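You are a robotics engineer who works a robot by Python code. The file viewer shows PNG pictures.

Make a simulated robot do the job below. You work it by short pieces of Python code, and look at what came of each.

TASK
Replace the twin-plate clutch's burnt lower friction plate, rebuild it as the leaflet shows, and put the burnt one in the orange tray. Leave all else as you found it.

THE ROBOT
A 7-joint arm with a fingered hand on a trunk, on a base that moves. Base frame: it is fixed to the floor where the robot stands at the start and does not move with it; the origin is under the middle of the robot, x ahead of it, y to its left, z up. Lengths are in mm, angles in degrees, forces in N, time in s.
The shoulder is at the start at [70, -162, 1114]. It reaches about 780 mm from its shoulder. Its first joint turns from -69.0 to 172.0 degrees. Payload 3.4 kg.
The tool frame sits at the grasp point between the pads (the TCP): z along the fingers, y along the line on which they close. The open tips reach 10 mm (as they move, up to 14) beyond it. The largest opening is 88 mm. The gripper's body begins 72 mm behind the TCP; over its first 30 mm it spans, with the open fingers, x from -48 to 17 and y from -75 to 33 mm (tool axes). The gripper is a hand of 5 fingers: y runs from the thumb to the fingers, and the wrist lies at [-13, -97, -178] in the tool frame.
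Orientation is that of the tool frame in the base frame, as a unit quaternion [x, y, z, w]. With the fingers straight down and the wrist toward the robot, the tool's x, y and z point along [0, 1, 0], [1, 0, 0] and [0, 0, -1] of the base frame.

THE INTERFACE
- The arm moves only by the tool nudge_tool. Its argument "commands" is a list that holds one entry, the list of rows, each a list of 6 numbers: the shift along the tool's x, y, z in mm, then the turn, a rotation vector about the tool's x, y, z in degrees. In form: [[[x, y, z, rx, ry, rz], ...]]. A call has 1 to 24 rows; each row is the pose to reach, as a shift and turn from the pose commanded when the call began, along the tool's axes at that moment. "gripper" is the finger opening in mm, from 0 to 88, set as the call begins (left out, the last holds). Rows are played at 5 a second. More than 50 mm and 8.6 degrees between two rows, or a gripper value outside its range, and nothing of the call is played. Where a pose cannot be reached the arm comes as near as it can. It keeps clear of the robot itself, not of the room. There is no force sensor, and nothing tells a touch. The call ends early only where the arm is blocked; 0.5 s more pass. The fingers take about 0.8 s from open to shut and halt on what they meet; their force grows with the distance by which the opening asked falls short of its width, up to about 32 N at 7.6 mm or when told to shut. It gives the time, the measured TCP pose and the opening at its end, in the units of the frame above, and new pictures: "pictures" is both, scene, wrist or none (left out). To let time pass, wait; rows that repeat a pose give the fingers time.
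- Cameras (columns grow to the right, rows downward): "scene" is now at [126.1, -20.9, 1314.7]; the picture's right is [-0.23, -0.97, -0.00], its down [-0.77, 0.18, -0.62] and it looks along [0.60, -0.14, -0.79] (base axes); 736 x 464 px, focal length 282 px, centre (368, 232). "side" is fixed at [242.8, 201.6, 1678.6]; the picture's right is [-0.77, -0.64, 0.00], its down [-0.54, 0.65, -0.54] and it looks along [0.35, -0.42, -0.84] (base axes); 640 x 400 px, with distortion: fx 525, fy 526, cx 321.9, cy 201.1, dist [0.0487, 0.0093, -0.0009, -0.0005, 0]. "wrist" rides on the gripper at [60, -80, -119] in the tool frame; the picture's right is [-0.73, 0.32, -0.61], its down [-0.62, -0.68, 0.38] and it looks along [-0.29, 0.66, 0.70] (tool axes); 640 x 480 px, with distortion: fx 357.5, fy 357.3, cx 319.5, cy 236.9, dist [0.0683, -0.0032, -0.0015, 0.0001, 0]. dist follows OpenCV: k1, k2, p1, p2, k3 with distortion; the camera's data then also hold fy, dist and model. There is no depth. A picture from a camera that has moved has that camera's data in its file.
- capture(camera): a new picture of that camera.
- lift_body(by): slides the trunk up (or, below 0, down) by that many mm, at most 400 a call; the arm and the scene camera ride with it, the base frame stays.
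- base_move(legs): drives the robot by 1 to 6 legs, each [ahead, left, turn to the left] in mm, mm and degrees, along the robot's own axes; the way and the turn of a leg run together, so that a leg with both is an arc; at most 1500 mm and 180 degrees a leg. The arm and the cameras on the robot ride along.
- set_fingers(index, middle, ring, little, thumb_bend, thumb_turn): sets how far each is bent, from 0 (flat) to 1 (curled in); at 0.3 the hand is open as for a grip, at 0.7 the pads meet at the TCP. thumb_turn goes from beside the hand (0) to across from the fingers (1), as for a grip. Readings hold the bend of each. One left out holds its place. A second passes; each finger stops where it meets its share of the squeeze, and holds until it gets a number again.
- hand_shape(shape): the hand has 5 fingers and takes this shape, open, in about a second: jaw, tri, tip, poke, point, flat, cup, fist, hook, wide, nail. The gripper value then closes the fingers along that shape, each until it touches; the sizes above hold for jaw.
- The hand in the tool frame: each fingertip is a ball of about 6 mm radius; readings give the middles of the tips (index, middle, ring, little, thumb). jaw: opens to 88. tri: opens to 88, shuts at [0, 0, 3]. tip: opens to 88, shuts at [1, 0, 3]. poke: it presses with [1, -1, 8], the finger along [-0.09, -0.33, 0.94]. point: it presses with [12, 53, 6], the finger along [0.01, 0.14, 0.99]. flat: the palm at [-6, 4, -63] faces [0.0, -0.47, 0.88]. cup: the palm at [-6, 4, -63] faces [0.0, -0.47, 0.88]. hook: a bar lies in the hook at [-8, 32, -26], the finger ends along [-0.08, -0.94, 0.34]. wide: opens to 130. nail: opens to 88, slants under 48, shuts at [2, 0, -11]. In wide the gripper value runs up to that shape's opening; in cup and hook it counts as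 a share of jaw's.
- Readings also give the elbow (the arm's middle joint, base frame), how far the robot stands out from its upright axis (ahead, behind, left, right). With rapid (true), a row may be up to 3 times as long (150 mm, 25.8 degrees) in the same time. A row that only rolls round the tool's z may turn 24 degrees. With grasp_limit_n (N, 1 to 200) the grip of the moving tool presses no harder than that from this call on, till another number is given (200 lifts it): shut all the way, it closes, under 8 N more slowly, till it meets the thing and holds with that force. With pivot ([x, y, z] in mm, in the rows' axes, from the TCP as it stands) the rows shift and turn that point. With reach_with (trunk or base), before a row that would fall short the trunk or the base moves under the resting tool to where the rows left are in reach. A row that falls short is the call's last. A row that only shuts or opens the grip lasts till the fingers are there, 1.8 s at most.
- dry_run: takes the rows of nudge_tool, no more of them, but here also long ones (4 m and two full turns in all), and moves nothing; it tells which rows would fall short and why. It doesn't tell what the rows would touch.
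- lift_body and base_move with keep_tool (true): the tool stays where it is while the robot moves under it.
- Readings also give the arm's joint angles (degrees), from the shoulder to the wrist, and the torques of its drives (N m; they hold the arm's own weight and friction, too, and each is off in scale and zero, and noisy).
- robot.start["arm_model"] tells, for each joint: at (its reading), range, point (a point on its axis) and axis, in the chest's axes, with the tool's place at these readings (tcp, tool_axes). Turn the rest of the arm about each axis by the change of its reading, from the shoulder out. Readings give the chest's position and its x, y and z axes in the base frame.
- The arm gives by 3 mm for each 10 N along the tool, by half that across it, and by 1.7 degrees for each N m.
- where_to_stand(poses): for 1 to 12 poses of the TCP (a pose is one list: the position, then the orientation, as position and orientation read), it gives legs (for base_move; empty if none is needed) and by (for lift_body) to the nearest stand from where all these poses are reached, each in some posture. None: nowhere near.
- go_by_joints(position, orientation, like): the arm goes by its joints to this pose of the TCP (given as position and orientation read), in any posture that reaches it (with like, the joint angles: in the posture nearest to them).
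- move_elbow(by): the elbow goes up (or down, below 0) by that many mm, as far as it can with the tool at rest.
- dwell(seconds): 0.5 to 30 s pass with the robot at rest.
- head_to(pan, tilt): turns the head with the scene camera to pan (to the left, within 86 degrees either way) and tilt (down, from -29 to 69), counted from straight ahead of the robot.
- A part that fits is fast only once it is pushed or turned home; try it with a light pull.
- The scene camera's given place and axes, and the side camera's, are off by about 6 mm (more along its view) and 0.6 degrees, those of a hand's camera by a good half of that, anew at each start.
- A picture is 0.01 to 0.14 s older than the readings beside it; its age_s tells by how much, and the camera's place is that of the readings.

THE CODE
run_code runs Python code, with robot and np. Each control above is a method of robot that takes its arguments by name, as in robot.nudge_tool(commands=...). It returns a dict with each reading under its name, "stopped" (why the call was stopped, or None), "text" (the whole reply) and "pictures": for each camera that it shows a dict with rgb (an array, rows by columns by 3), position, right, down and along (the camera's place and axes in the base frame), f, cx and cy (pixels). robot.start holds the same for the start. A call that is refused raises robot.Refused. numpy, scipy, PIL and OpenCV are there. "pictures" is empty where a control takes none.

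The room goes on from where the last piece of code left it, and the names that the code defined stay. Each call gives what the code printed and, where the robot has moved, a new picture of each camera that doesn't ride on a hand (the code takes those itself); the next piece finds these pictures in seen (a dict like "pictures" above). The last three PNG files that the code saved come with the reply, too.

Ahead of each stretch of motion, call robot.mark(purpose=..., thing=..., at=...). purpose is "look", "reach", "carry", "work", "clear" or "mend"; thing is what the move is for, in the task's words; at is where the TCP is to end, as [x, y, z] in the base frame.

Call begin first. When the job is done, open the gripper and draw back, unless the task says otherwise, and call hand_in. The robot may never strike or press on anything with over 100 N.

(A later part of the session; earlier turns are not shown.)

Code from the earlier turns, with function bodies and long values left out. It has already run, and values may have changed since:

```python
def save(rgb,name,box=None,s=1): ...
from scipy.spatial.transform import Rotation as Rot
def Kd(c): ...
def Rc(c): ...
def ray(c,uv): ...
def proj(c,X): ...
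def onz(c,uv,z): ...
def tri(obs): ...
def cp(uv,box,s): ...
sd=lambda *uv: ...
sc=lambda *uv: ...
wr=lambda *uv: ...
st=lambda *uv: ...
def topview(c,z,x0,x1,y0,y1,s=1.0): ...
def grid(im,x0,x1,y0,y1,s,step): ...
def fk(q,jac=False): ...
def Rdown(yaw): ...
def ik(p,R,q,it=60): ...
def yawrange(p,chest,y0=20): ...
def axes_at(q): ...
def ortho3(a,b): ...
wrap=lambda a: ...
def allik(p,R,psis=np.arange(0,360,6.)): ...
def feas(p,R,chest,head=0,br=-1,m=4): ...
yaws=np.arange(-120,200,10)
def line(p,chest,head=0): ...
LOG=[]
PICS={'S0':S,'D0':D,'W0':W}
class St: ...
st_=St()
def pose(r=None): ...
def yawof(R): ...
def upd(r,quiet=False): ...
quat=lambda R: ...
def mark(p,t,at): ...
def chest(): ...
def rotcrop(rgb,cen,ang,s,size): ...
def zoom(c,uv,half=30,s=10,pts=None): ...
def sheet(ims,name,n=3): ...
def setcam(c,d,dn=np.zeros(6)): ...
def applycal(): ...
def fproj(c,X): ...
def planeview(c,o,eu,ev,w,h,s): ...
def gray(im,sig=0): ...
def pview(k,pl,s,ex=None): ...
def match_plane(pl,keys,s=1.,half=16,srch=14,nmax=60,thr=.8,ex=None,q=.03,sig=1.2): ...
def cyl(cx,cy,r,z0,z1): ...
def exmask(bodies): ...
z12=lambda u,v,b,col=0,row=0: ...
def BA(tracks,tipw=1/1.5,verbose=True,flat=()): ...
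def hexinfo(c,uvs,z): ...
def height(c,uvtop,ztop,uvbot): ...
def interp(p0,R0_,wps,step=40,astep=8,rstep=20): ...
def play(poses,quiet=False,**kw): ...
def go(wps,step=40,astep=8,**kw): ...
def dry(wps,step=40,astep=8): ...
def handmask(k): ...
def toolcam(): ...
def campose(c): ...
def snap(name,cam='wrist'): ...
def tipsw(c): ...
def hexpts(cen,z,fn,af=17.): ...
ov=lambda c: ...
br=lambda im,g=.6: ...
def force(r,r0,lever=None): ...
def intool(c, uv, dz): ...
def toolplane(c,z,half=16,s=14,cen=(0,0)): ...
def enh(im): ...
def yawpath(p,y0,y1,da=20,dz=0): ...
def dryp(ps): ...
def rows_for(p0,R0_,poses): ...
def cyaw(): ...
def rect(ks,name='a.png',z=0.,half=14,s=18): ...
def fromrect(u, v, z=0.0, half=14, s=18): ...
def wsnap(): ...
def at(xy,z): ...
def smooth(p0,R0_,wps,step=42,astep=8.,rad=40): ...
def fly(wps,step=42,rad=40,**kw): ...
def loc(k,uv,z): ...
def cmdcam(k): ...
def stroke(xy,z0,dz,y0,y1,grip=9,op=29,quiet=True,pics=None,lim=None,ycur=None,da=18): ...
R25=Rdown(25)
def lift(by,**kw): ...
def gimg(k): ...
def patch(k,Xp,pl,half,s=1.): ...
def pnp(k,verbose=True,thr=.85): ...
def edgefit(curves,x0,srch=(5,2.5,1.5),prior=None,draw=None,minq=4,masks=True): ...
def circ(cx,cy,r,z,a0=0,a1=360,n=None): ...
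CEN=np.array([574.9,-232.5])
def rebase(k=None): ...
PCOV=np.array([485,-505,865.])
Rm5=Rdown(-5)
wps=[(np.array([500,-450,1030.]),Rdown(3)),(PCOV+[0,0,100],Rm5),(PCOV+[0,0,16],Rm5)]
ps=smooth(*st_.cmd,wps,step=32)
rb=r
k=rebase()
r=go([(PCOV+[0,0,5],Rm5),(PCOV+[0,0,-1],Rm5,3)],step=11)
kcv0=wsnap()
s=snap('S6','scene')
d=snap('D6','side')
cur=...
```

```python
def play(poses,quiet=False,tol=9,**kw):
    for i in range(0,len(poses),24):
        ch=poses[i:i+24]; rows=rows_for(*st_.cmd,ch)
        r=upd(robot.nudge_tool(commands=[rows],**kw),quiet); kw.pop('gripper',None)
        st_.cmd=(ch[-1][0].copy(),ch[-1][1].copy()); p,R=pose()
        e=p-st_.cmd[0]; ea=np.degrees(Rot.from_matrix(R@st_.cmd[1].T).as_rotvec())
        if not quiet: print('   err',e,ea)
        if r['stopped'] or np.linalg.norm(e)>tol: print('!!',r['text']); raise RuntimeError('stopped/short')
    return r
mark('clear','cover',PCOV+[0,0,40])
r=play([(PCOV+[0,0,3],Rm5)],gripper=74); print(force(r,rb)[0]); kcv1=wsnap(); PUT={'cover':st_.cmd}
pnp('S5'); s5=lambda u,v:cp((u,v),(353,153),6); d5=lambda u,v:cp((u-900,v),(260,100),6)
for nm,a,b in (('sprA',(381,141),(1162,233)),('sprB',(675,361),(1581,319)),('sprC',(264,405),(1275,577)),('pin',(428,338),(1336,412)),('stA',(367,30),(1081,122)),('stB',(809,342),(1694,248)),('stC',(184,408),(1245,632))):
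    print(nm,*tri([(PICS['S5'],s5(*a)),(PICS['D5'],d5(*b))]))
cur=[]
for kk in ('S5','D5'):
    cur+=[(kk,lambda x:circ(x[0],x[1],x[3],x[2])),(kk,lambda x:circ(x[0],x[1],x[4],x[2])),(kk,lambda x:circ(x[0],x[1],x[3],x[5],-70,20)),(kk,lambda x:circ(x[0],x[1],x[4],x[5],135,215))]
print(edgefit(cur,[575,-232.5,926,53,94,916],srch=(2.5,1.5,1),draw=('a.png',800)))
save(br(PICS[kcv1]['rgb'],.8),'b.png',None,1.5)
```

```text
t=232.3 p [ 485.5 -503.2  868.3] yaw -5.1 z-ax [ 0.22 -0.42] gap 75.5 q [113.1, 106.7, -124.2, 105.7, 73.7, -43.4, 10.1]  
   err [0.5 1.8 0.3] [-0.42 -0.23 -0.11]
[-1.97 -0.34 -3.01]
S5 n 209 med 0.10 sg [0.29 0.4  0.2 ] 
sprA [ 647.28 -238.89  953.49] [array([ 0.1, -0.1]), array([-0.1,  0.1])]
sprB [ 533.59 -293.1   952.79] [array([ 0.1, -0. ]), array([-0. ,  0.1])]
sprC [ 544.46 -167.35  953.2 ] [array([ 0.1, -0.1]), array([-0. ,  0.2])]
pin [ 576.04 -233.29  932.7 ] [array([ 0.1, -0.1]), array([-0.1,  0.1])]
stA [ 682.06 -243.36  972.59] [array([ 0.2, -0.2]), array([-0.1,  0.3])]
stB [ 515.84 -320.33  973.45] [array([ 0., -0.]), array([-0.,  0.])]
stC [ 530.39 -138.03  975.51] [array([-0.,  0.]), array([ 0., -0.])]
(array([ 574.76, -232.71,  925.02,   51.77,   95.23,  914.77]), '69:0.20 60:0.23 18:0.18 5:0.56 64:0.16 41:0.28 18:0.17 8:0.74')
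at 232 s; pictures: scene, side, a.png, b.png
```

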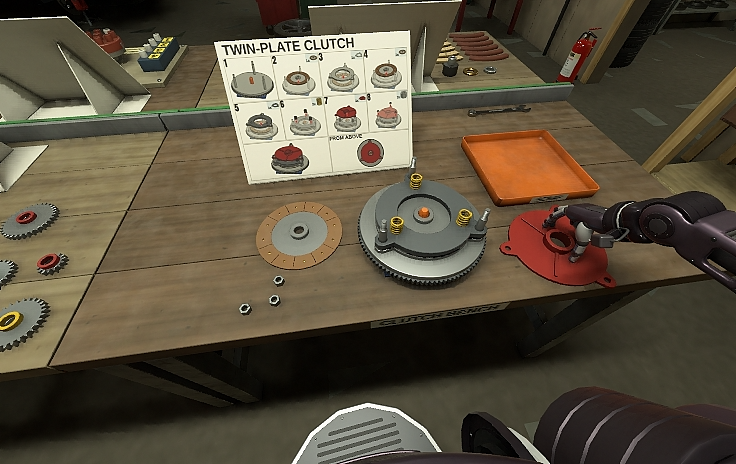

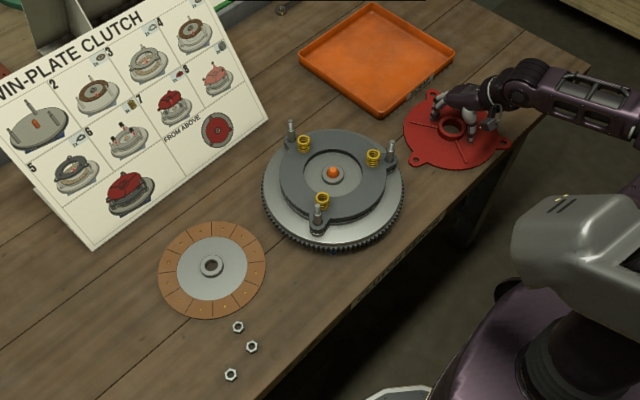

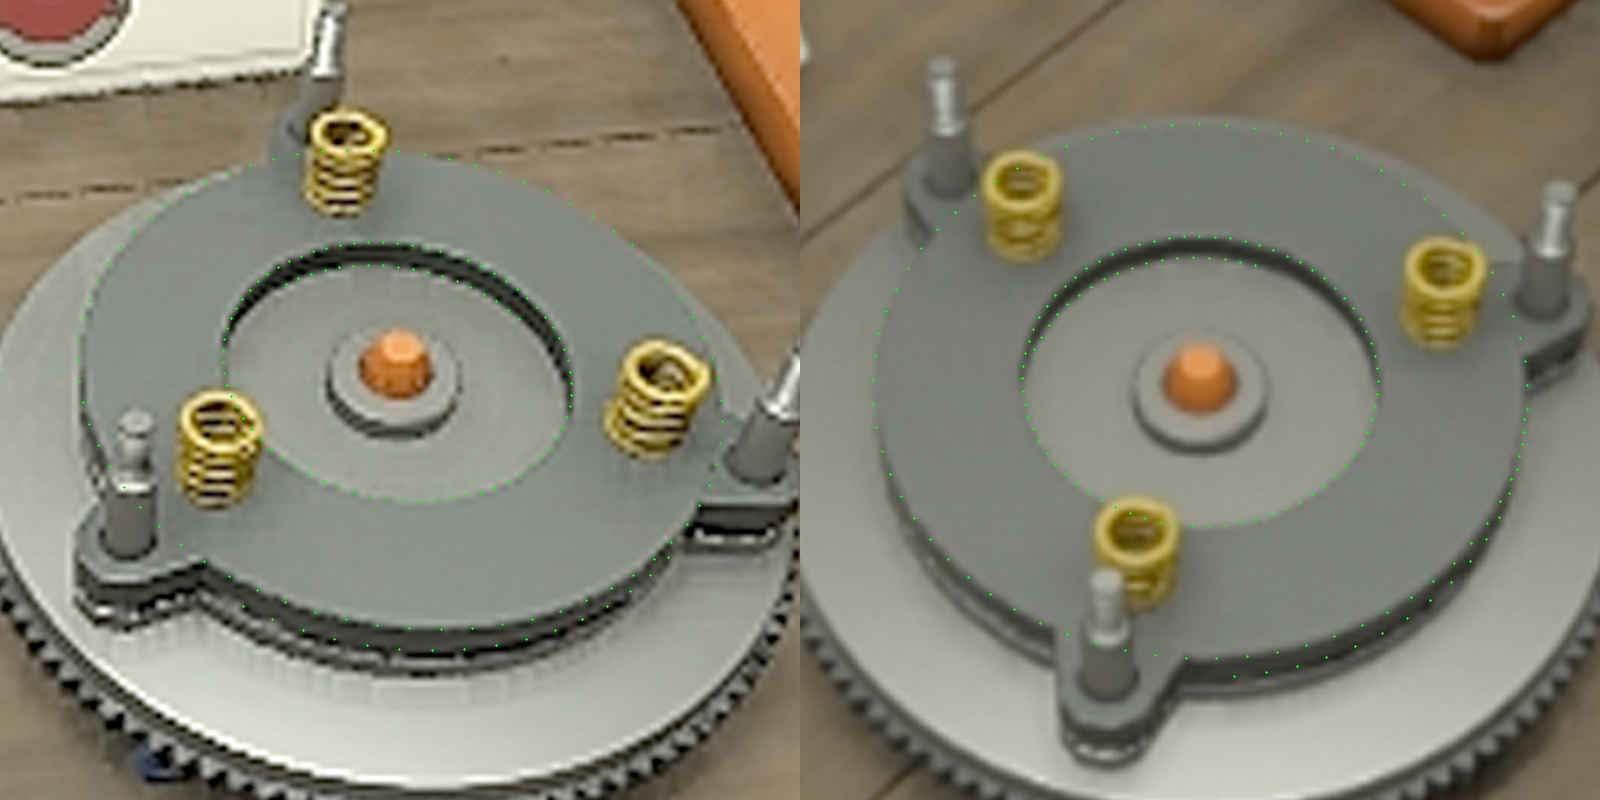

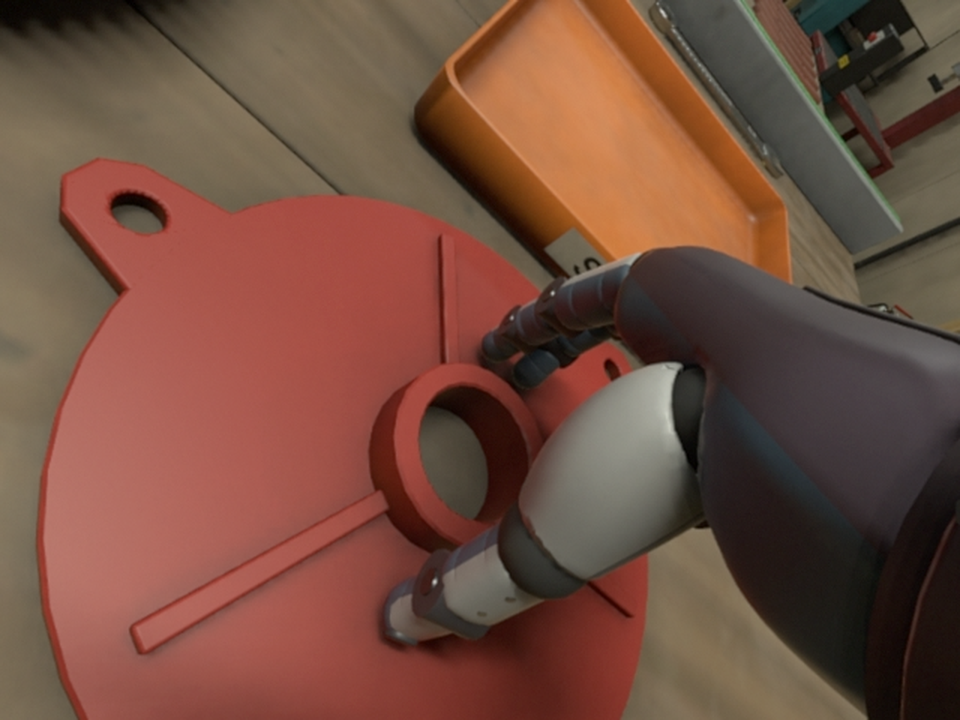

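```python
mark('reach','pressure plate',at(CEN,923.5))
r=fly([(PCOV+[0,0,30],Rm5,14),(np.array([495,-470,1000.]),Rdown(0)),(np.array([560,-280,1020.]),Rdown(20)),(at(CEN,1000),R25),(at(CEN,965),R25)],gripper=70)
k=rebase(); print(r['fingertips'],r['bend'])
cur=[(k,lambda x:circ(x[0],x[1],x[3],x[2])),(k,lambda x:circ(x[0],x[1],x[4],x[2])),(k,lambda x:circ(x[0],x[1],x[3],x[5],-40,70))]
cur+=[(kk,lambda x:circ(x[0],x[1],x[3],x[2])) for kk in ('S5','D5')]
print(edgefit(cur,[575,-232.5,925,52,95,915],srch=(3,2,1.5),draw=('a.png',560)))
save(br(PICS[k]['rgb'],.8),'b.png',None,2); kP=k
```

```text
t=235.3 p [ 574.7 -228.3  962.6] yaw 25.3 z-ax [-0.25 -0.39] gap 68.6 q [107.5, 70.9, -109.7, 123.4, 73.2, -52.4, 33.8]  
   err [-0.2  4.2 -2.4] [-0.39  0.25  0.32]
W78 n 43 med 0.14 sg [0.44 0.31 0.23] tcp [ 574.56 -230.    962.87] -cmd [-0.34  2.5  -2.13] rot [-0.26  0.2   0.16]
[[6.9, 40.9, 2.9], [-7.8, 40.6, 2.3], [-21.4, -6.1, -46.2], [-30.7, -7.3, -51.1], [-0.3, -42.4, 2.4]] [0.38, 0.38, 0.95, 0.96, 0.39, 0.99]
(array([ 574.08, -232.04,  925.98,   51.57,   93.95,  915.63]), '32:0.23 21:0.16 8:0.17 70:0.23 64:0.19')
at 235 s; pictures: scene, side, a.png, b.png
```

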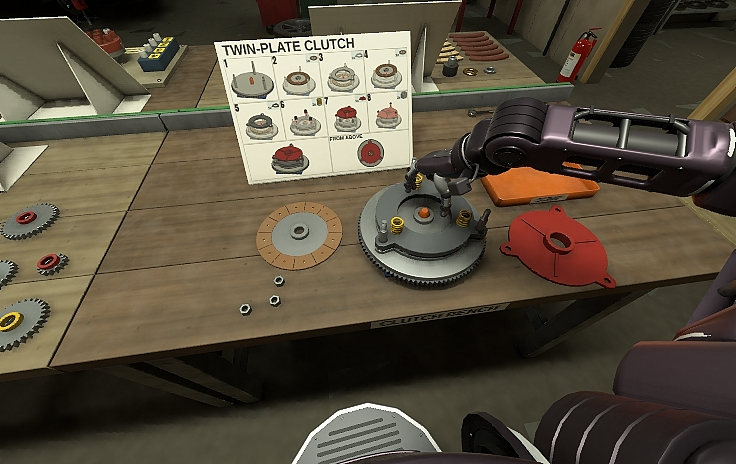

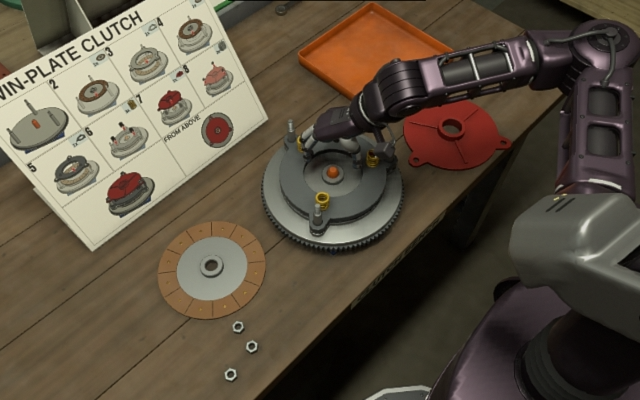

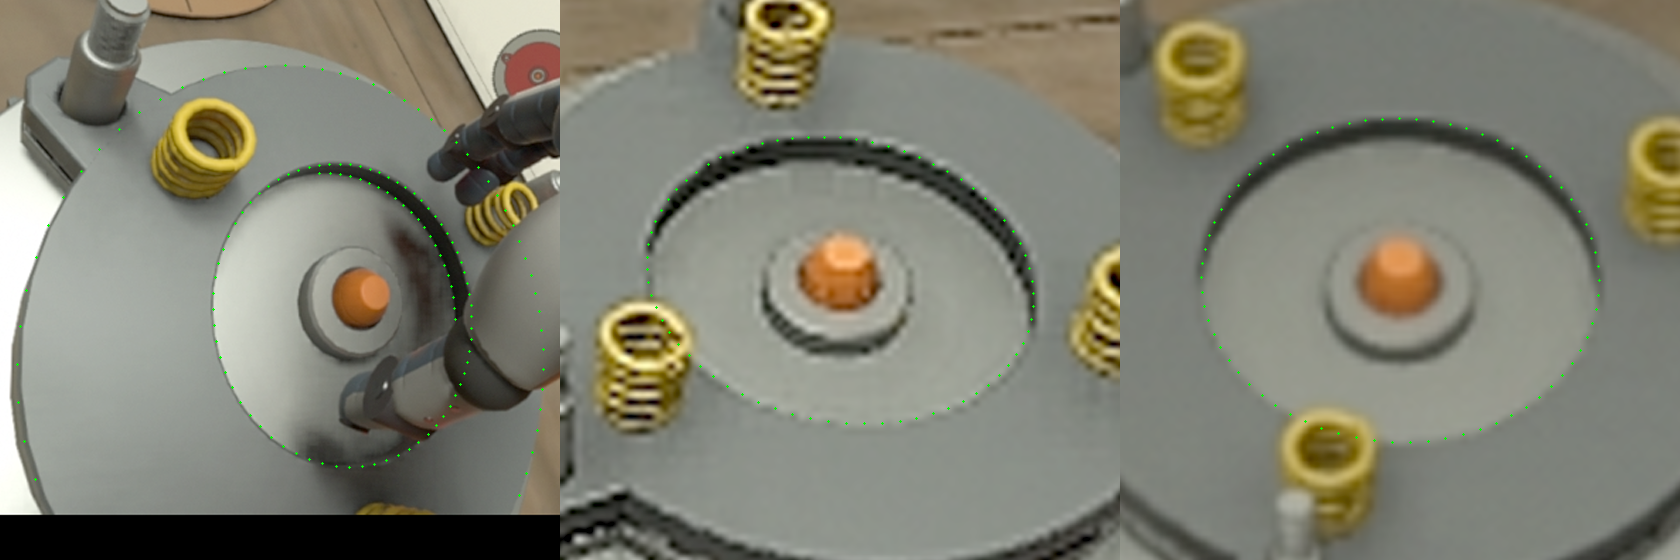

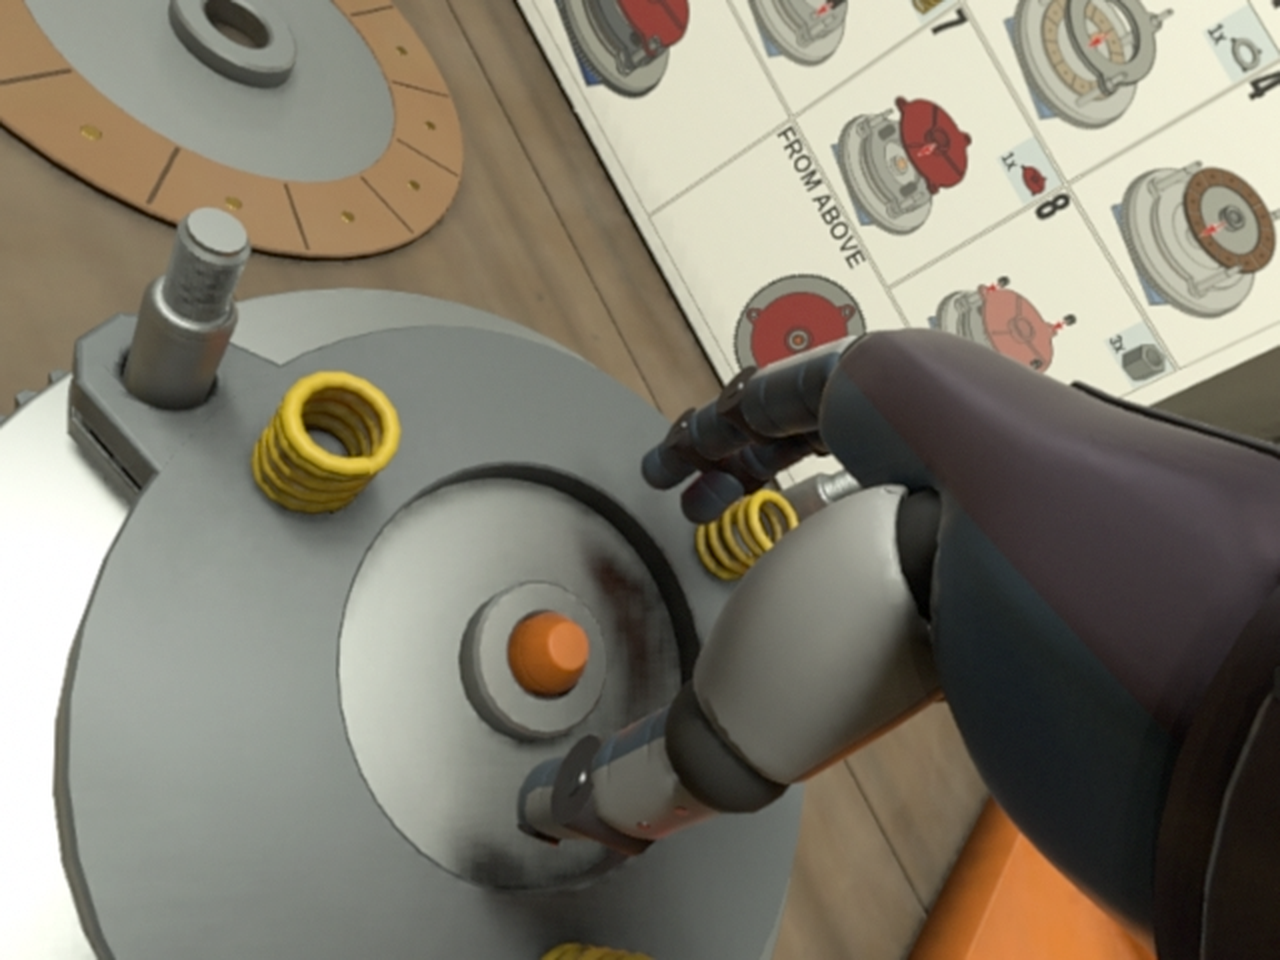

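```python
GP=at([574.5,-232.3],924.)
r=go([(GP+[0,0,12],R25),(GP,R25,6)],step=27); rb=r; k1=wsnap(); pnp(k1); print(r['fingertips'])
r=upd(robot.set_fingers(index=.27,middle=.27,thumb_bend=.27)); print(r['fingertips'],r['bend'],force(r,rb)[0]); k2=wsnap(); pnp(k2)
sheet([br(PICS[k]['rgb'],.8) for k in (k1,k2)],'a.png',2)
```

```text
t=236.2 p [ 574.8 -233.3  926.2] yaw 24.7 z-ax [ 0.23 -0.28] gap 68.6 q [101.8, 71.1, -111.3, 123.1, 65.6, -47.9, 37.0]  
   err [ 0.3 -1.   2.2] [-0.28 -0.23 -0.35]
W79 n 30 med 0.16 sg [0.44 0.42 0.33] tcp [ 575.2  -233.28  925.85] -cmd [ 0.7  -0.98  1.85] rot [-0.31 -0.27 -0.32]
[[6.9, 40.9, 2.9], [-7.8, 40.6, 2.3], [-21.4, -6.1, -46.2], [-30.7, -7.3, -51.1], [-0.3, -42.4, 2.4]]
t=237.3 p [ 573.2 -233.1  926.9] yaw 24.9 z-ax [ 0.7  -0.18] gap 76.8 q [101.6, 71.4, -111.3, 123.6, 64.9, -47.6, 37.4]  
[[5.6, 47.4, 2.7], [-8.9, 45.6, 4.1], [-21.4, -6.1, -46.2], [-30.7, -7.3, -51.1], [-2.2, -43.5, 2.7]] [0.32, 0.33, 0.95, 0.96, 0.32, 0.99] [ 3.9  -1.21 -0.28]
W80 n 36 med 0.14 sg [0.43 0.4  0.29] tcp [ 572.77 -232.75  926.26] -cmd [-1.73 -0.45  2.26] rot [-0.21 -0.65 -0.21]
at 237 s; pictures: scene, side, a.png
```

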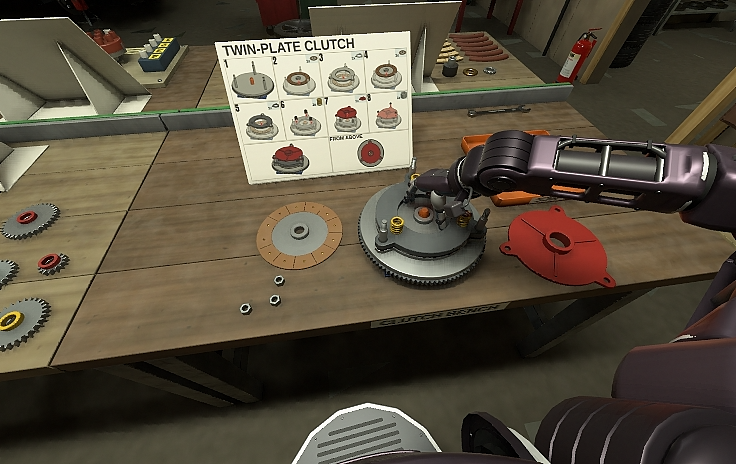

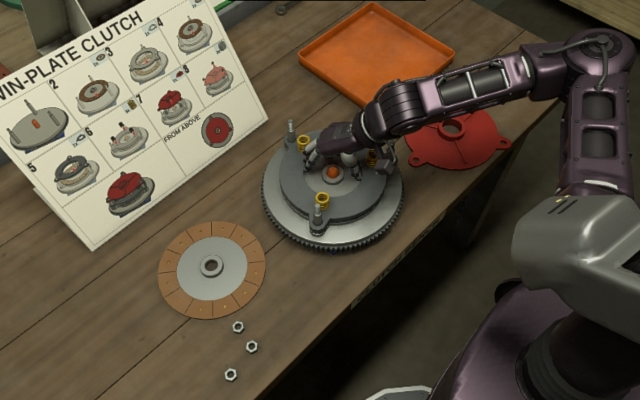

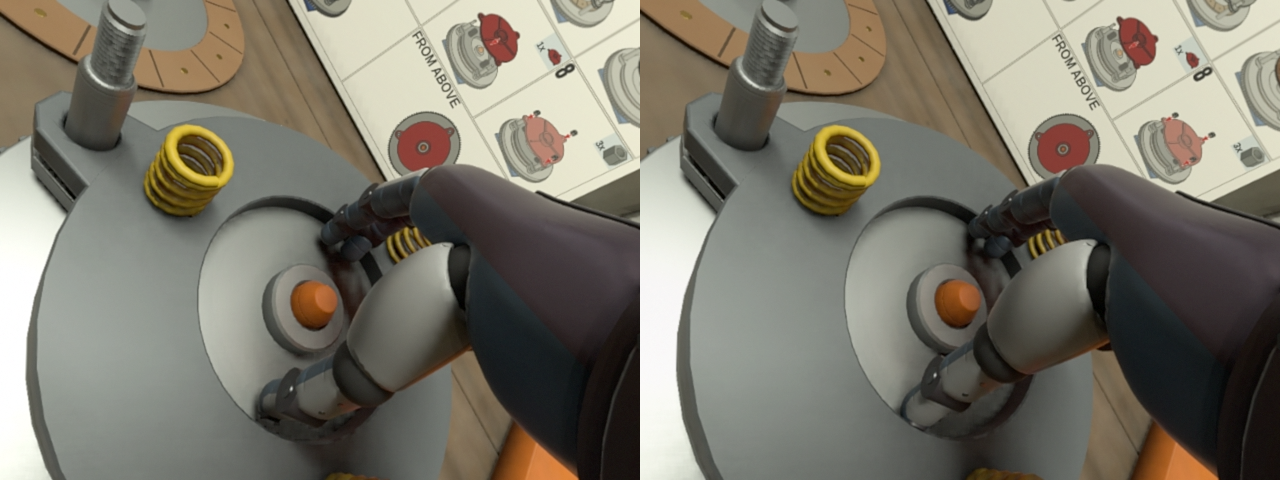

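```python
mark('mend','pressure plate',GP)
upd(robot.set_fingers(index=.36,middle=.36,thumb_bend=.36))
GP2=GP+[0.3,0.8,-2.5]
r=go([(GP2,R25)]); rb=r; k1=wsnap(); pnp(k1); print(r['fingertips'])
r=upd(robot.set_fingers(index=.26,middle=.26,thumb_bend=.26)); print(r['fingertips'],r['bend'],force(r,rb)[0]); k2=wsnap(); pnp(k2)
mark('carry','pressure plate',GP+[0,0,70])
r=go([(GP2+[0,0,11],R25)],step=4); print(r['fingertips'],r['bend'],force(r,rb)[0]); k3=wsnap(); pnp(k3)
sheet([br(PICS[k]['rgb'],.8) for k in (k2,k3)],'a.png',2)
```

```text
t=238.6 p [ 575.3 -233.3  925.8] yaw 24.7 z-ax [ 0.32 -0.34] gap 74.5 q [101.8, 71.1, -111.2, 123.2, 65.4, -47.9, 37.1]  
t=239.3 p [ 575.2 -231.5  923.4] yaw 24.7 z-ax [ 0.42 -0.41] gap 74.5 q [101.4, 70.9, -111.3, 123.1, 64.8, -47.6, 37.6]  
   err [0.4 0.  1.9] [-0.4  -0.42 -0.35]
W81 n 28 med 0.18 sg [0.44 0.42 0.32] tcp [ 575.22 -232.29  923.82] -cmd [ 0.42 -0.79  2.32] rot [-0.31 -0.47 -0.39]
[[3.9, 44.6, 3.5], [-10.1, 42.3, 2.2], [-21.4, -6.1, -46.2], [-30.7, -7.3, -51.1], [1.1, -44.2, 2.5]]
t=240.3 p [ 573.1 -232.5  924.1] yaw 24.5 z-ax [ 0.42 -0.41] gap 76.5 q [101.4, 71.0, -111.3, 123.4, 64.6, -47.9, 38.0]  
[[5.9, 49.2, 3.3], [-10.5, 46.6, 3.4], [-21.4, -6.1, -46.2], [-30.7, -7.3, -51.1], [-1.8, -42.7, 2.0]] [0.31, 0.33, 0.95, 0.96, 0.34, 0.98] [ 3.39  1.59 -0.45]
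W82 n 28 med 0.18 sg [0.45 0.42 0.33] tcp [ 572.77 -232.86  924.12] -cmd [-2.03 -1.36  2.62] rot [-0.33 -0.44 -0.67]
t=241.9 p [ 576.9 -232.4  934.5] yaw 24.8 z-ax [ 0.32 -0.34] gap 92.6 q [102.6, 71.1, -110.5, 123.1, 67.1, -48.7, 36.1]  
   err [ 2.1 -0.9  2. ] [-0.34 -0.33 -0.25]
[[5.6, 53.9, 0.5], [-9.2, 56.2, 2.3], [-21.4, -6.1, -46.2], [-30.7, -7.3, -51.1], [5.0, -54.1, -0.5]] [0.26, 0.26, 0.95, 0.96, 0.24, 0.95] [-2.32 -0.6   1.34]
W83 n 36 med 0.16 sg [0.43 0.39 0.28] tcp [ 576.27 -232.51  933.59] -cmd [ 1.47 -1.01  1.09] rot [-0.2  -0.39 -0.28]
at 242 s; pictures: scene, side, a.png
```

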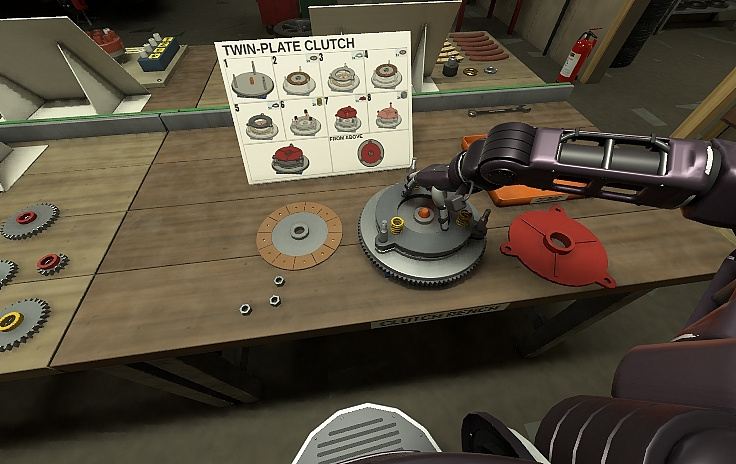

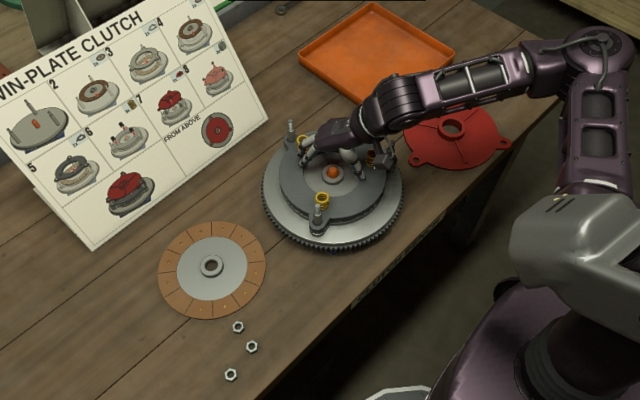

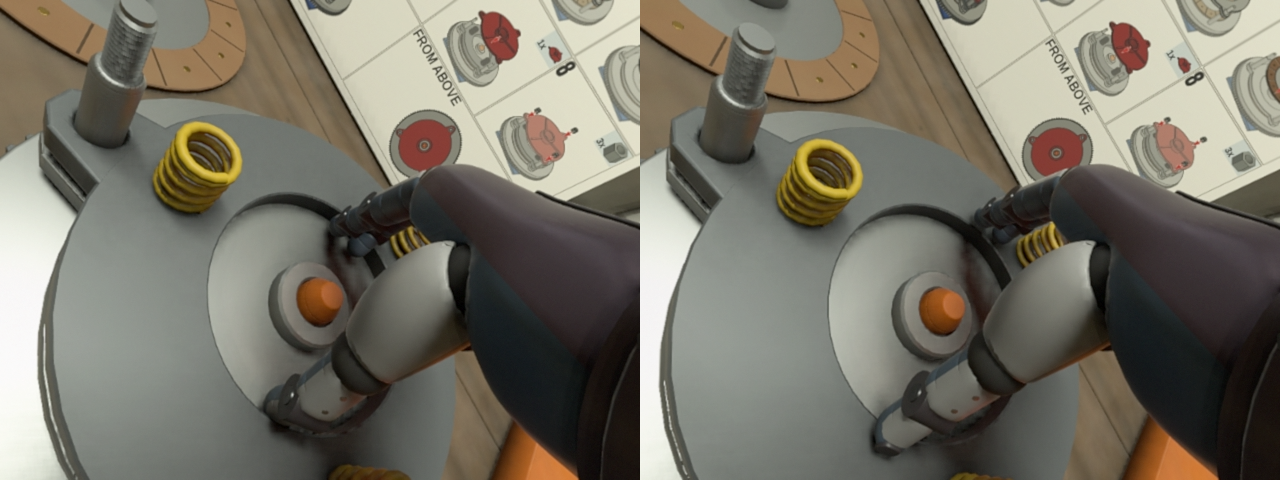

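```python
def tcirc(x,r,dz=0,a0=0,a1=360):
    """x: cx,cy,cz,tilt about x,tilt about y (deg)"""
    return circ(0,0,r,dz,a0,a1)@Rot.from_rotvec(np.radians([x[3],x[4],0])).as_matrix().T+x[:3]
for kk in ('W78','W79','W80','W81','W82','W83'):
    cur=[(kk,lambda x:tcirc(x,51.7)),(kk,lambda x:tcirc(x,94.4,0,20,100)),(kk,lambda x:tcirc(x,94.4,0,130,220))]
    print(kk,edgefit(cur,[574.5,-232.3,925.5,0,0],srch=(5,3,1.5),prior=[2,2,3,2,2]))
print([ (l['time'],l['joint torques']) for l in LOG[-4:]])
sheet([br(zoom(PICS[k],(110,150),100,4)) for k in ('W79','W82','W83')],'a.png',3)
c=PICS['W83']; sheet([br(zoom(c,(255,420),50,8)),br(zoom(c,(355,220),50,8))],'b.png',2)
sheet([br(zoom(seen['scene'],(428,205),60,7)),br(zoom(seen['side'],(335,165),60,7))],'c.png',2)
```

```text
W78 (array([ 574.47, -232.16,  924.99,    0.21,    0.18]), '31:0.22 11:0.19 5:0.36')
W79 (array([ 574.63, -232.22,  924.82,    0.15,   -0.14]), '29:0.19 11:0.31 4:0.56')
W80 (array([ 574.68, -232.22,  925.05,    0.01,   -0.18]), '30:0.15 12:0.11 2:0.19')
W81 (array([ 574.86, -232.02,  924.47,    0.07,   -0.33]), '30:0.09 12:0.13 3:0.07')
W82 (array([ 574.93, -232.  ,  925.62,   -0.33,   -0.1 ]), '27:0.24 13:0.16 2:0.23')
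W83 (array([ 575.13, -231.56,  924.55,    0.25,   -0.01]), '31:0.09 9:0.22 3:0.28')
[(238.6, [6.53, -1.72, 1.0, -0.08, -0.2, 0.4, 0.03]), (239.3, [6.1, -1.9, 1.18, -0.48, -0.25, 0.59, -0.03]), (240.3, [6.56, -2.53, 1.93, -0.79, -0.74, 1.15, -0.12]), (241.9, [6.13, -1.6, 1.17, -0.04, -0.12, 0.39, 0.04])]
at 242 s; pictures: b.png, c.png
```

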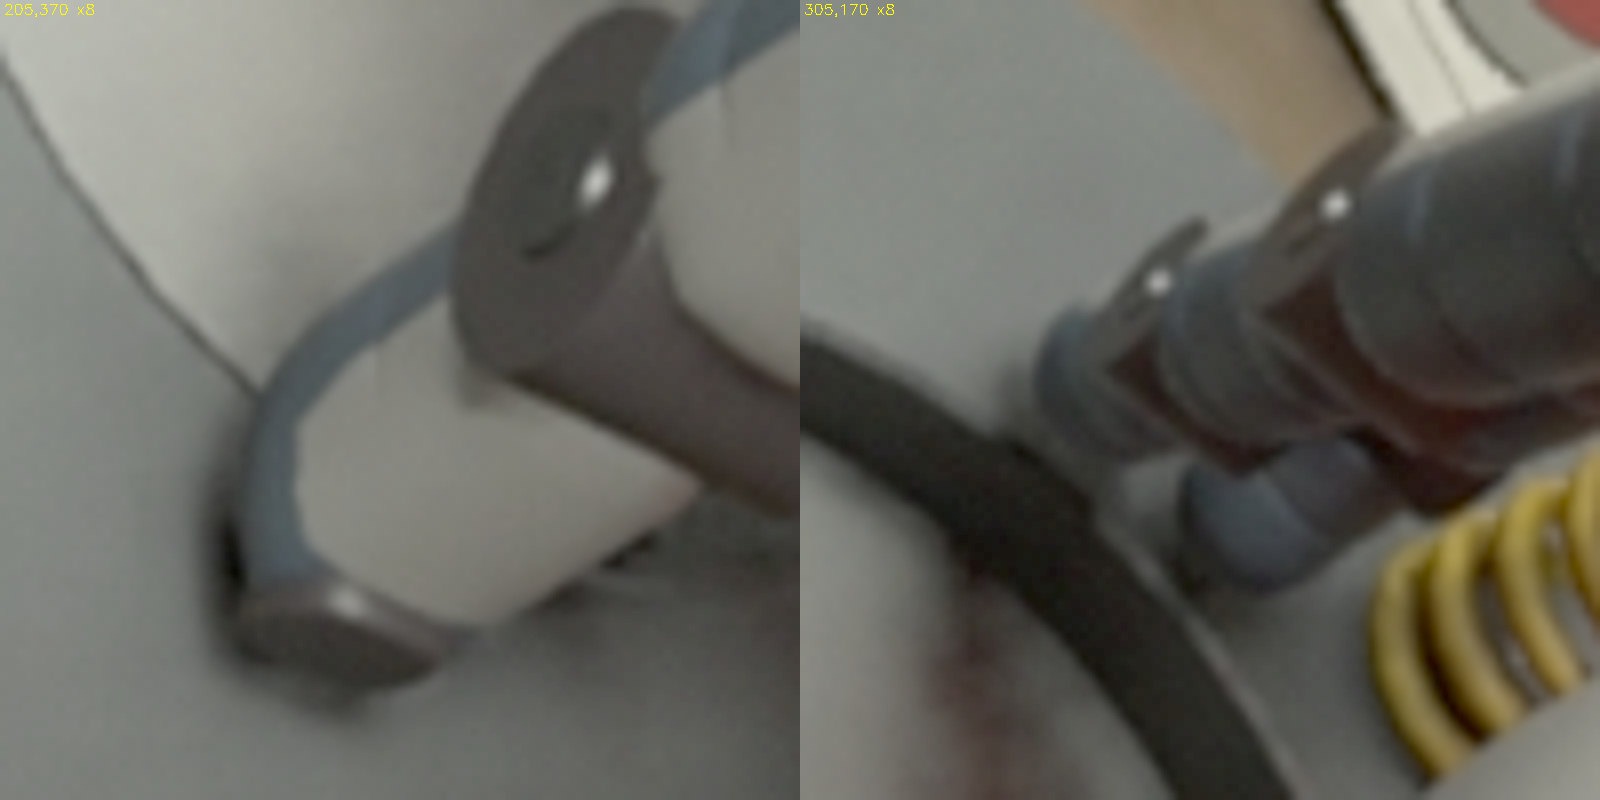

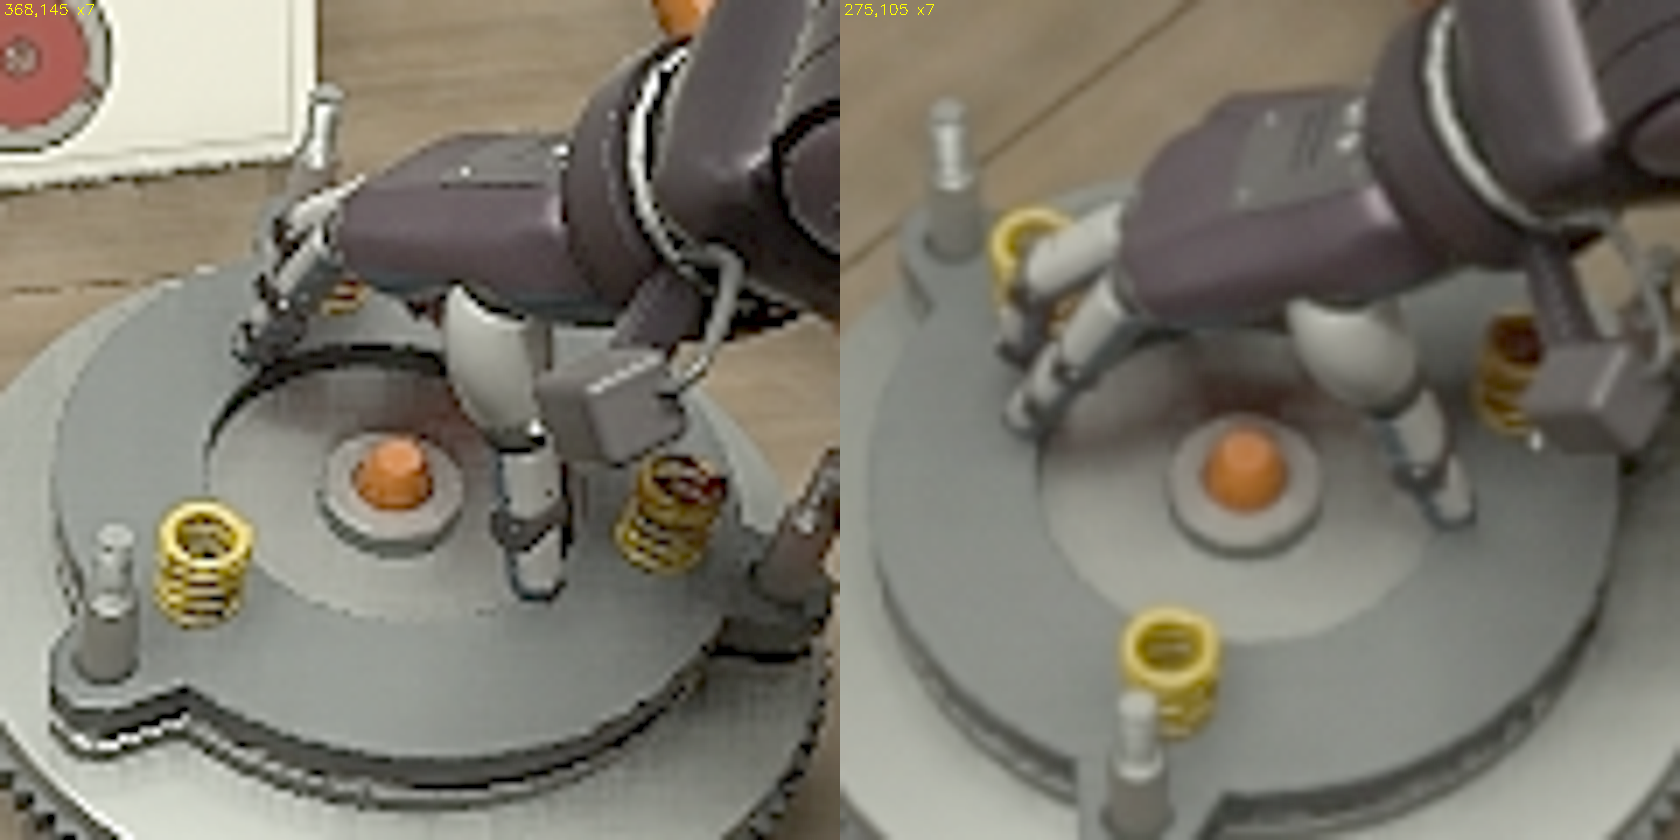

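```python
ch2=chest()+[20,-110,0]
def pinchTCP(c,ang,z,r=73.3): return at(np.array(c)+r*np.array([np.cos(np.radians(ang)),np.sin(np.radians(ang))]),z)
tg={'pinch':pinchTCP(CEN,55,923),'pinch_hi':pinchTCP(CEN,55,1010),'oncover':pinchTCP([485,-503],25,870),'far':pinchTCP([478,-730],-35,865),'farhub':[478,-730,862],'ctr':at(CEN,905),'ctrhi':at(CEN,1010),'new':[638,17,862],'tray':[720,-562,870],'cover':[485,-503,870]}
print(' '*8,''.join('|' if y%90==0 else ' ' for y in yaws))
for k_,p in tg.items(): print('%8s'%k_,line(p,ch2),line(p,ch2+[-25,0,0]),line(p,ch2+[-25,0,50]))
```

```text
|        |        |        | 
   pinch .......####################..... .......###################...... ........##################......
pinch_hi .......##################....... ........#################....... ........#################.......
 oncover ........####.#..########........ .......#################........ ......##################........
     far ##############.................. #############................... .###########....................
  farhub ...##############............... ..##.###########................ ######.#####.###................
     ctr ....#########################... ....########################.... ......######################....
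   ctrhi ....######################...... .....####################....... .....#####################......
     new ...............#######.......... ...............######........... ................####............
    tray ..###############............... ...############................. ...############.................
   cover ........##############.......... ........###############......... .......##.###############.......
at 242 s; pictures: none, as the robot has not moved
```

```python
def basemove(legs,keep=False):
    x0=np.array(st_.r['robot x, y, heading']); r=upd(robot.base_move(legs=legs,keep_tool=keep)); x1=np.array(r['robot x, y, heading'])
    if not keep:
        Rz_=Rot.from_euler('z',x1[2]-x0[2],degrees=True).as_matrix(); st_.cmd=(Rz_@(st_.cmd[0]-[x0[0],x0[1],0])+[x1[0],x1[1],0],Rz_@st_.cmd[1])
    print('   base',x1,'err',pose()[0]-st_.cmd[0]); return r
R55=Rdown(55); GP=pinchTCP(CEN,55,923.3)
mark('mend','pressure plate',GP)
r=fly([(at(CEN,965),R25,16),(at(CEN+[15,20],1005),Rdown(35)),(at(GP[:2]+[0,100],1012),R55)],gripper=62)
basemove([[0,-100,0]])
r=go([(at(GP,955),R55)],step=20); k=rebase(); print(r['fingertips'])
cur=[(k,lambda x:tcirc(x,51.7,0,-10,200)),(k,lambda x:tcirc(x,94.4,0,20,100))]
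print(edgefit(cur,[574.5,-232.3,925,0,0],srch=(5,3,1.5),prior=[2,2,.3,.2,.2]))
save(br(PICS[k]['rgb'],.8),'b.png',None,2)
```

```text
t=244.0 p [ 618.   -72.6 1010.9] yaw 55.2 z-ax [ 0.47 -0.03] gap 63.4 q [107.9, 43.1, -104.2, 106.0, 96.8, -48.0, 7.9]  
   err [ 1.06 -0.14 -1.1 ] [-0.03 -0.47  0.2 ]
t=245.8 p [ 617.6 -172.4 1011.4] yaw 55.0 z-ax [ 0.47 -0.03] gap 63.4 q [108.1, 43.1, -104.2, 106.1, 96.9, -47.9, 7.9]  
   base [ 116.1 -120.4   -0.1] err [-2.75  0.44 -0.6 ]
t=246.8 p [ 615.4 -172.7  953.4] yaw 55.0 z-ax [0.36 0.01] gap 63.4 q [101.7, 43.2, -106.9, 107.7, 88.1, -42.4, 11.5]  
   err [-1.54 -0.24 -1.6 ] [ 0.01 -0.36 -0.02]
W84 n 59 med 0.28 sg [0.31 0.26 0.2 ] tcp [ 615.62 -172.63  953.24] -cmd [-1.33 -0.17 -1.76] rot [ 0.08 -0.4  -0.03]
[[7.7, 37.1, 4.2], [-7.4, 36.7, 2.8], [-21.4, -5.4, -46.0], [-30.7, -7.3, -51.1], [-0.3, -37.7, 3.5]]
(array([ 575.4 , -232.31,  924.98,    0.13,    0.04]), '17:0.09 7:0.13')
at 247 s; pictures: scene, side, b.png
```

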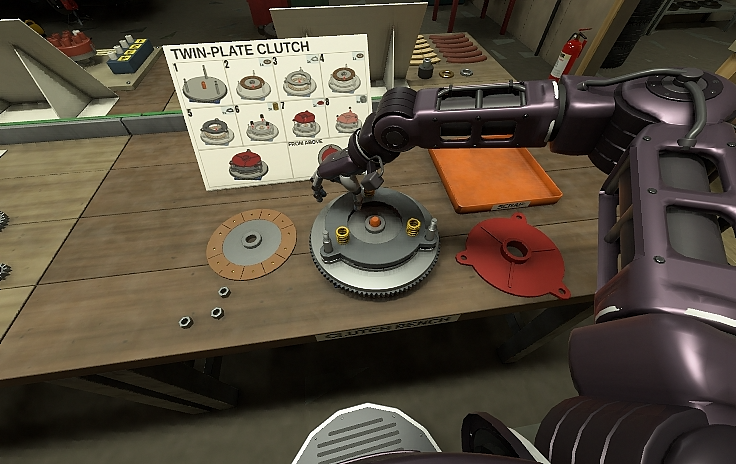

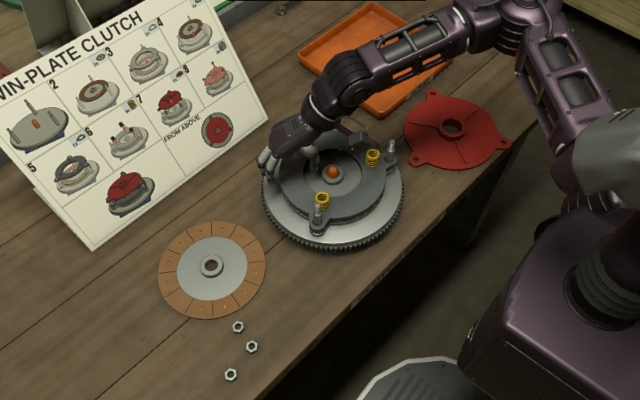

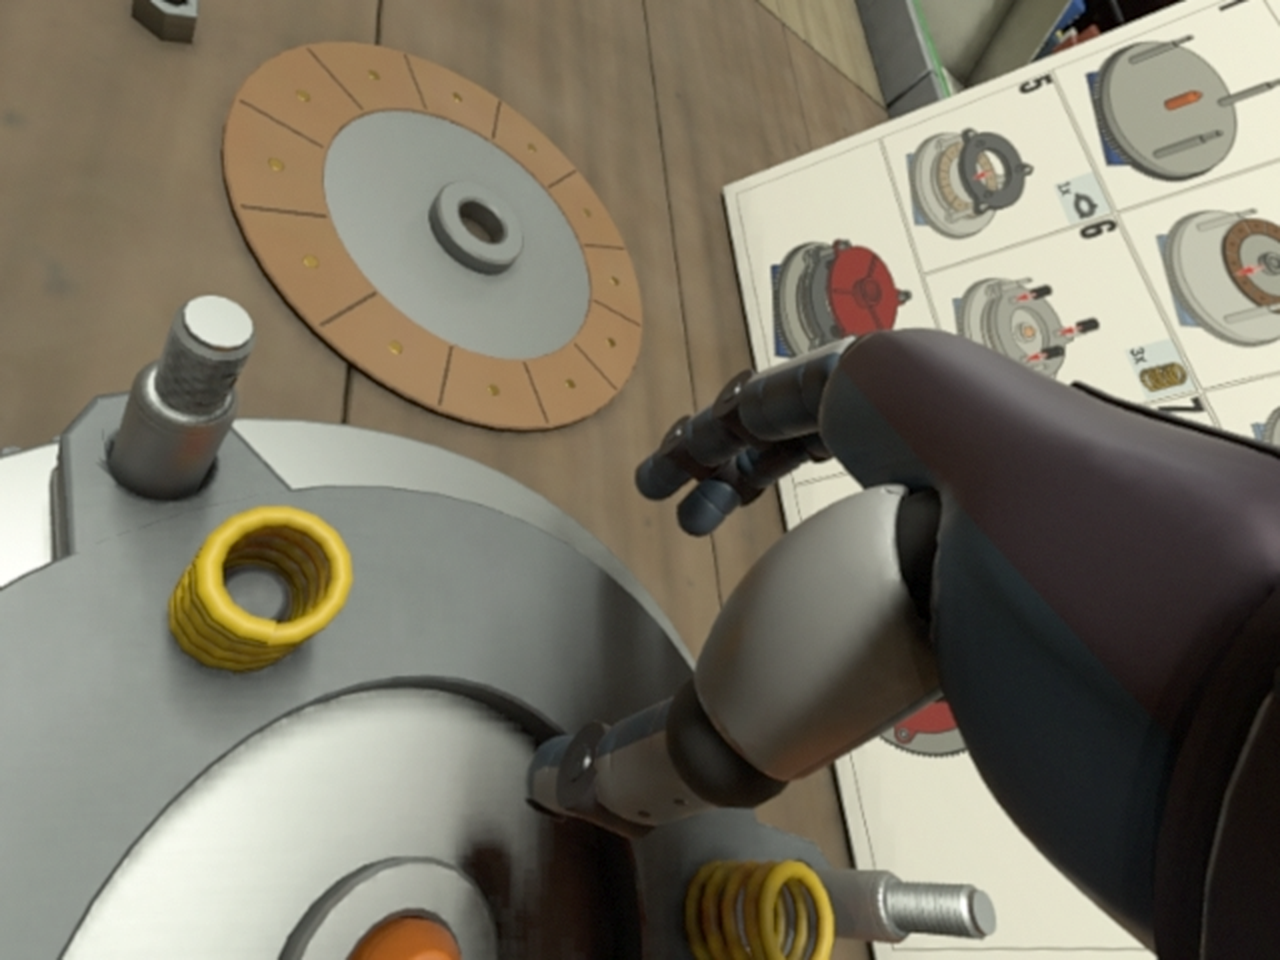

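```python
mark('reach','pressure plate',GP)
GP=pinchTCP([575,-232.3],55,923.3)
r=go([(GP+[0,0,9],R55),(GP,R55,5)],step=22); rb=r; k1=wsnap(); pnp(k1)
r=play([st_.cmd],gripper=30); print(r['fingertips'],force(r,rb)[0]); k2=wsnap(); pnp(k2)
mark('carry','pressure plate',GP+[0,0,70])
r=go([(GP+[0,0,9],R55)],step=3); print(r['fingertips'],force(r,rb)); k3=wsnap(); pnp(k3)
NS=[10]
def fixed():
    NS[0]+=1; a,b='S%d'%NS[0],'D%d'%NS[0]; snap(a,'scene'); snap(b,'side'); pnp(a,False); return a,b
def ringfit(k,x0,fx=None,ri=51.7,ro=94.6,draw=None,srch=(6,3,1.5),prior=[4,4,8,5,5]):
    cur=[(k,lambda x:tcirc(x,ri,0,30,230)),(k,lambda x:tcirc(x,ro,0,68,100))]
    if fx:
        for kk in fx: cur+=[(kk,lambda x:tcirc(x,ri,0,100,290)),(kk,lambda x:tcirc(x,ro,0,135,215))]
    return edgefit(cur,x0,srch=srch,prior=prior,draw=draw)
fx=fixed()
print(ringfit(k2,[575,-232.3,925,0,0])); print(ringfit(k3,[575,-232.3,928,1,-1],fx,draw=('a.png',560)))
```

```text
t=247.9 p [ 618.  -171.3  924.4] yaw 55.0 z-ax [-0.07  0.14] gap 63.4 q [99.3, 42.2, -109.6, 106.3, 85.8, -38.7, 11.8]  
   err [0.96 0.96 1.1 ] [ 0.14  0.07 -0.02]
W85 n 43 med 0.30 sg [0.33 0.29 0.26] tcp [ 617.33 -172.13  922.89] -cmd [ 0.28  0.12 -0.41] rot [ 0.23  0.08 -0.09]
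t=249.3 p [ 617.9 -171.2  924.4] yaw 55.0 z-ax [-0.04  0.25] gap 27.5 q [99.3, 42.2, -109.6, 106.3, 85.8, -38.7, 11.7]  
   err [0.86 1.06 1.1 ] [ 0.25  0.04 -0.02]
[[8.0, 23.8, 3.9], [-7.8, 22.8, 3.4], [-21.2, -6.1, -50.0], [-29.7, -5.9, -55.2], [0.0, -25.3, 2.9]] [-0.75 -1.12  1.59]
W86 n 46 med 0.27 sg [0.33 0.28 0.25] tcp [ 617.23 -172.05  922.7 ] -cmd [ 0.18  0.21 -0.6 ] rot [ 0.25  0.08 -0.02]
t=250.4 p [ 617.7 -171.9  929. ] yaw 55.0 z-ax [-0.07  0.14] gap 31.0 q [99.9, 42.6, -109.2, 106.8, 86.4, -39.5, 11.6]  
   err [ 0.66  0.36 -3.3 ] [ 0.14  0.07 -0.02]
[[6.8, 23.1, 4.9], [-7.9, 24.2, 4.4], [-20.8, -5.1, -53.2], [-32.1, -4.6, -59.2], [0.0, -25.3, 2.9]] (array([-2.85, -3.56, 11.06]), array([ 0.14,  0.09, -0.28,  0.08,  0.04,  0.46, -0.03]))
W87 n 48 med 0.26 sg [0.33 0.27 0.24] tcp [ 617.62 -172.98  928.27] -cmd [ 0.57 -0.72 -4.03] rot [ 0.14  0.24 -0.03]
(array([ 574.48, -232.12,  933.86,   -5.27,   -0.3 ]), '12:0.12 5:0.03')
(array([ 575.58, -232.28,  926.96,    0.8 ,   -2.01]), '16:0.33 0 35:0.32 16:0.21 34:0.30 15:0.13')
at 250 s; pictures: scene, side, a.png
```

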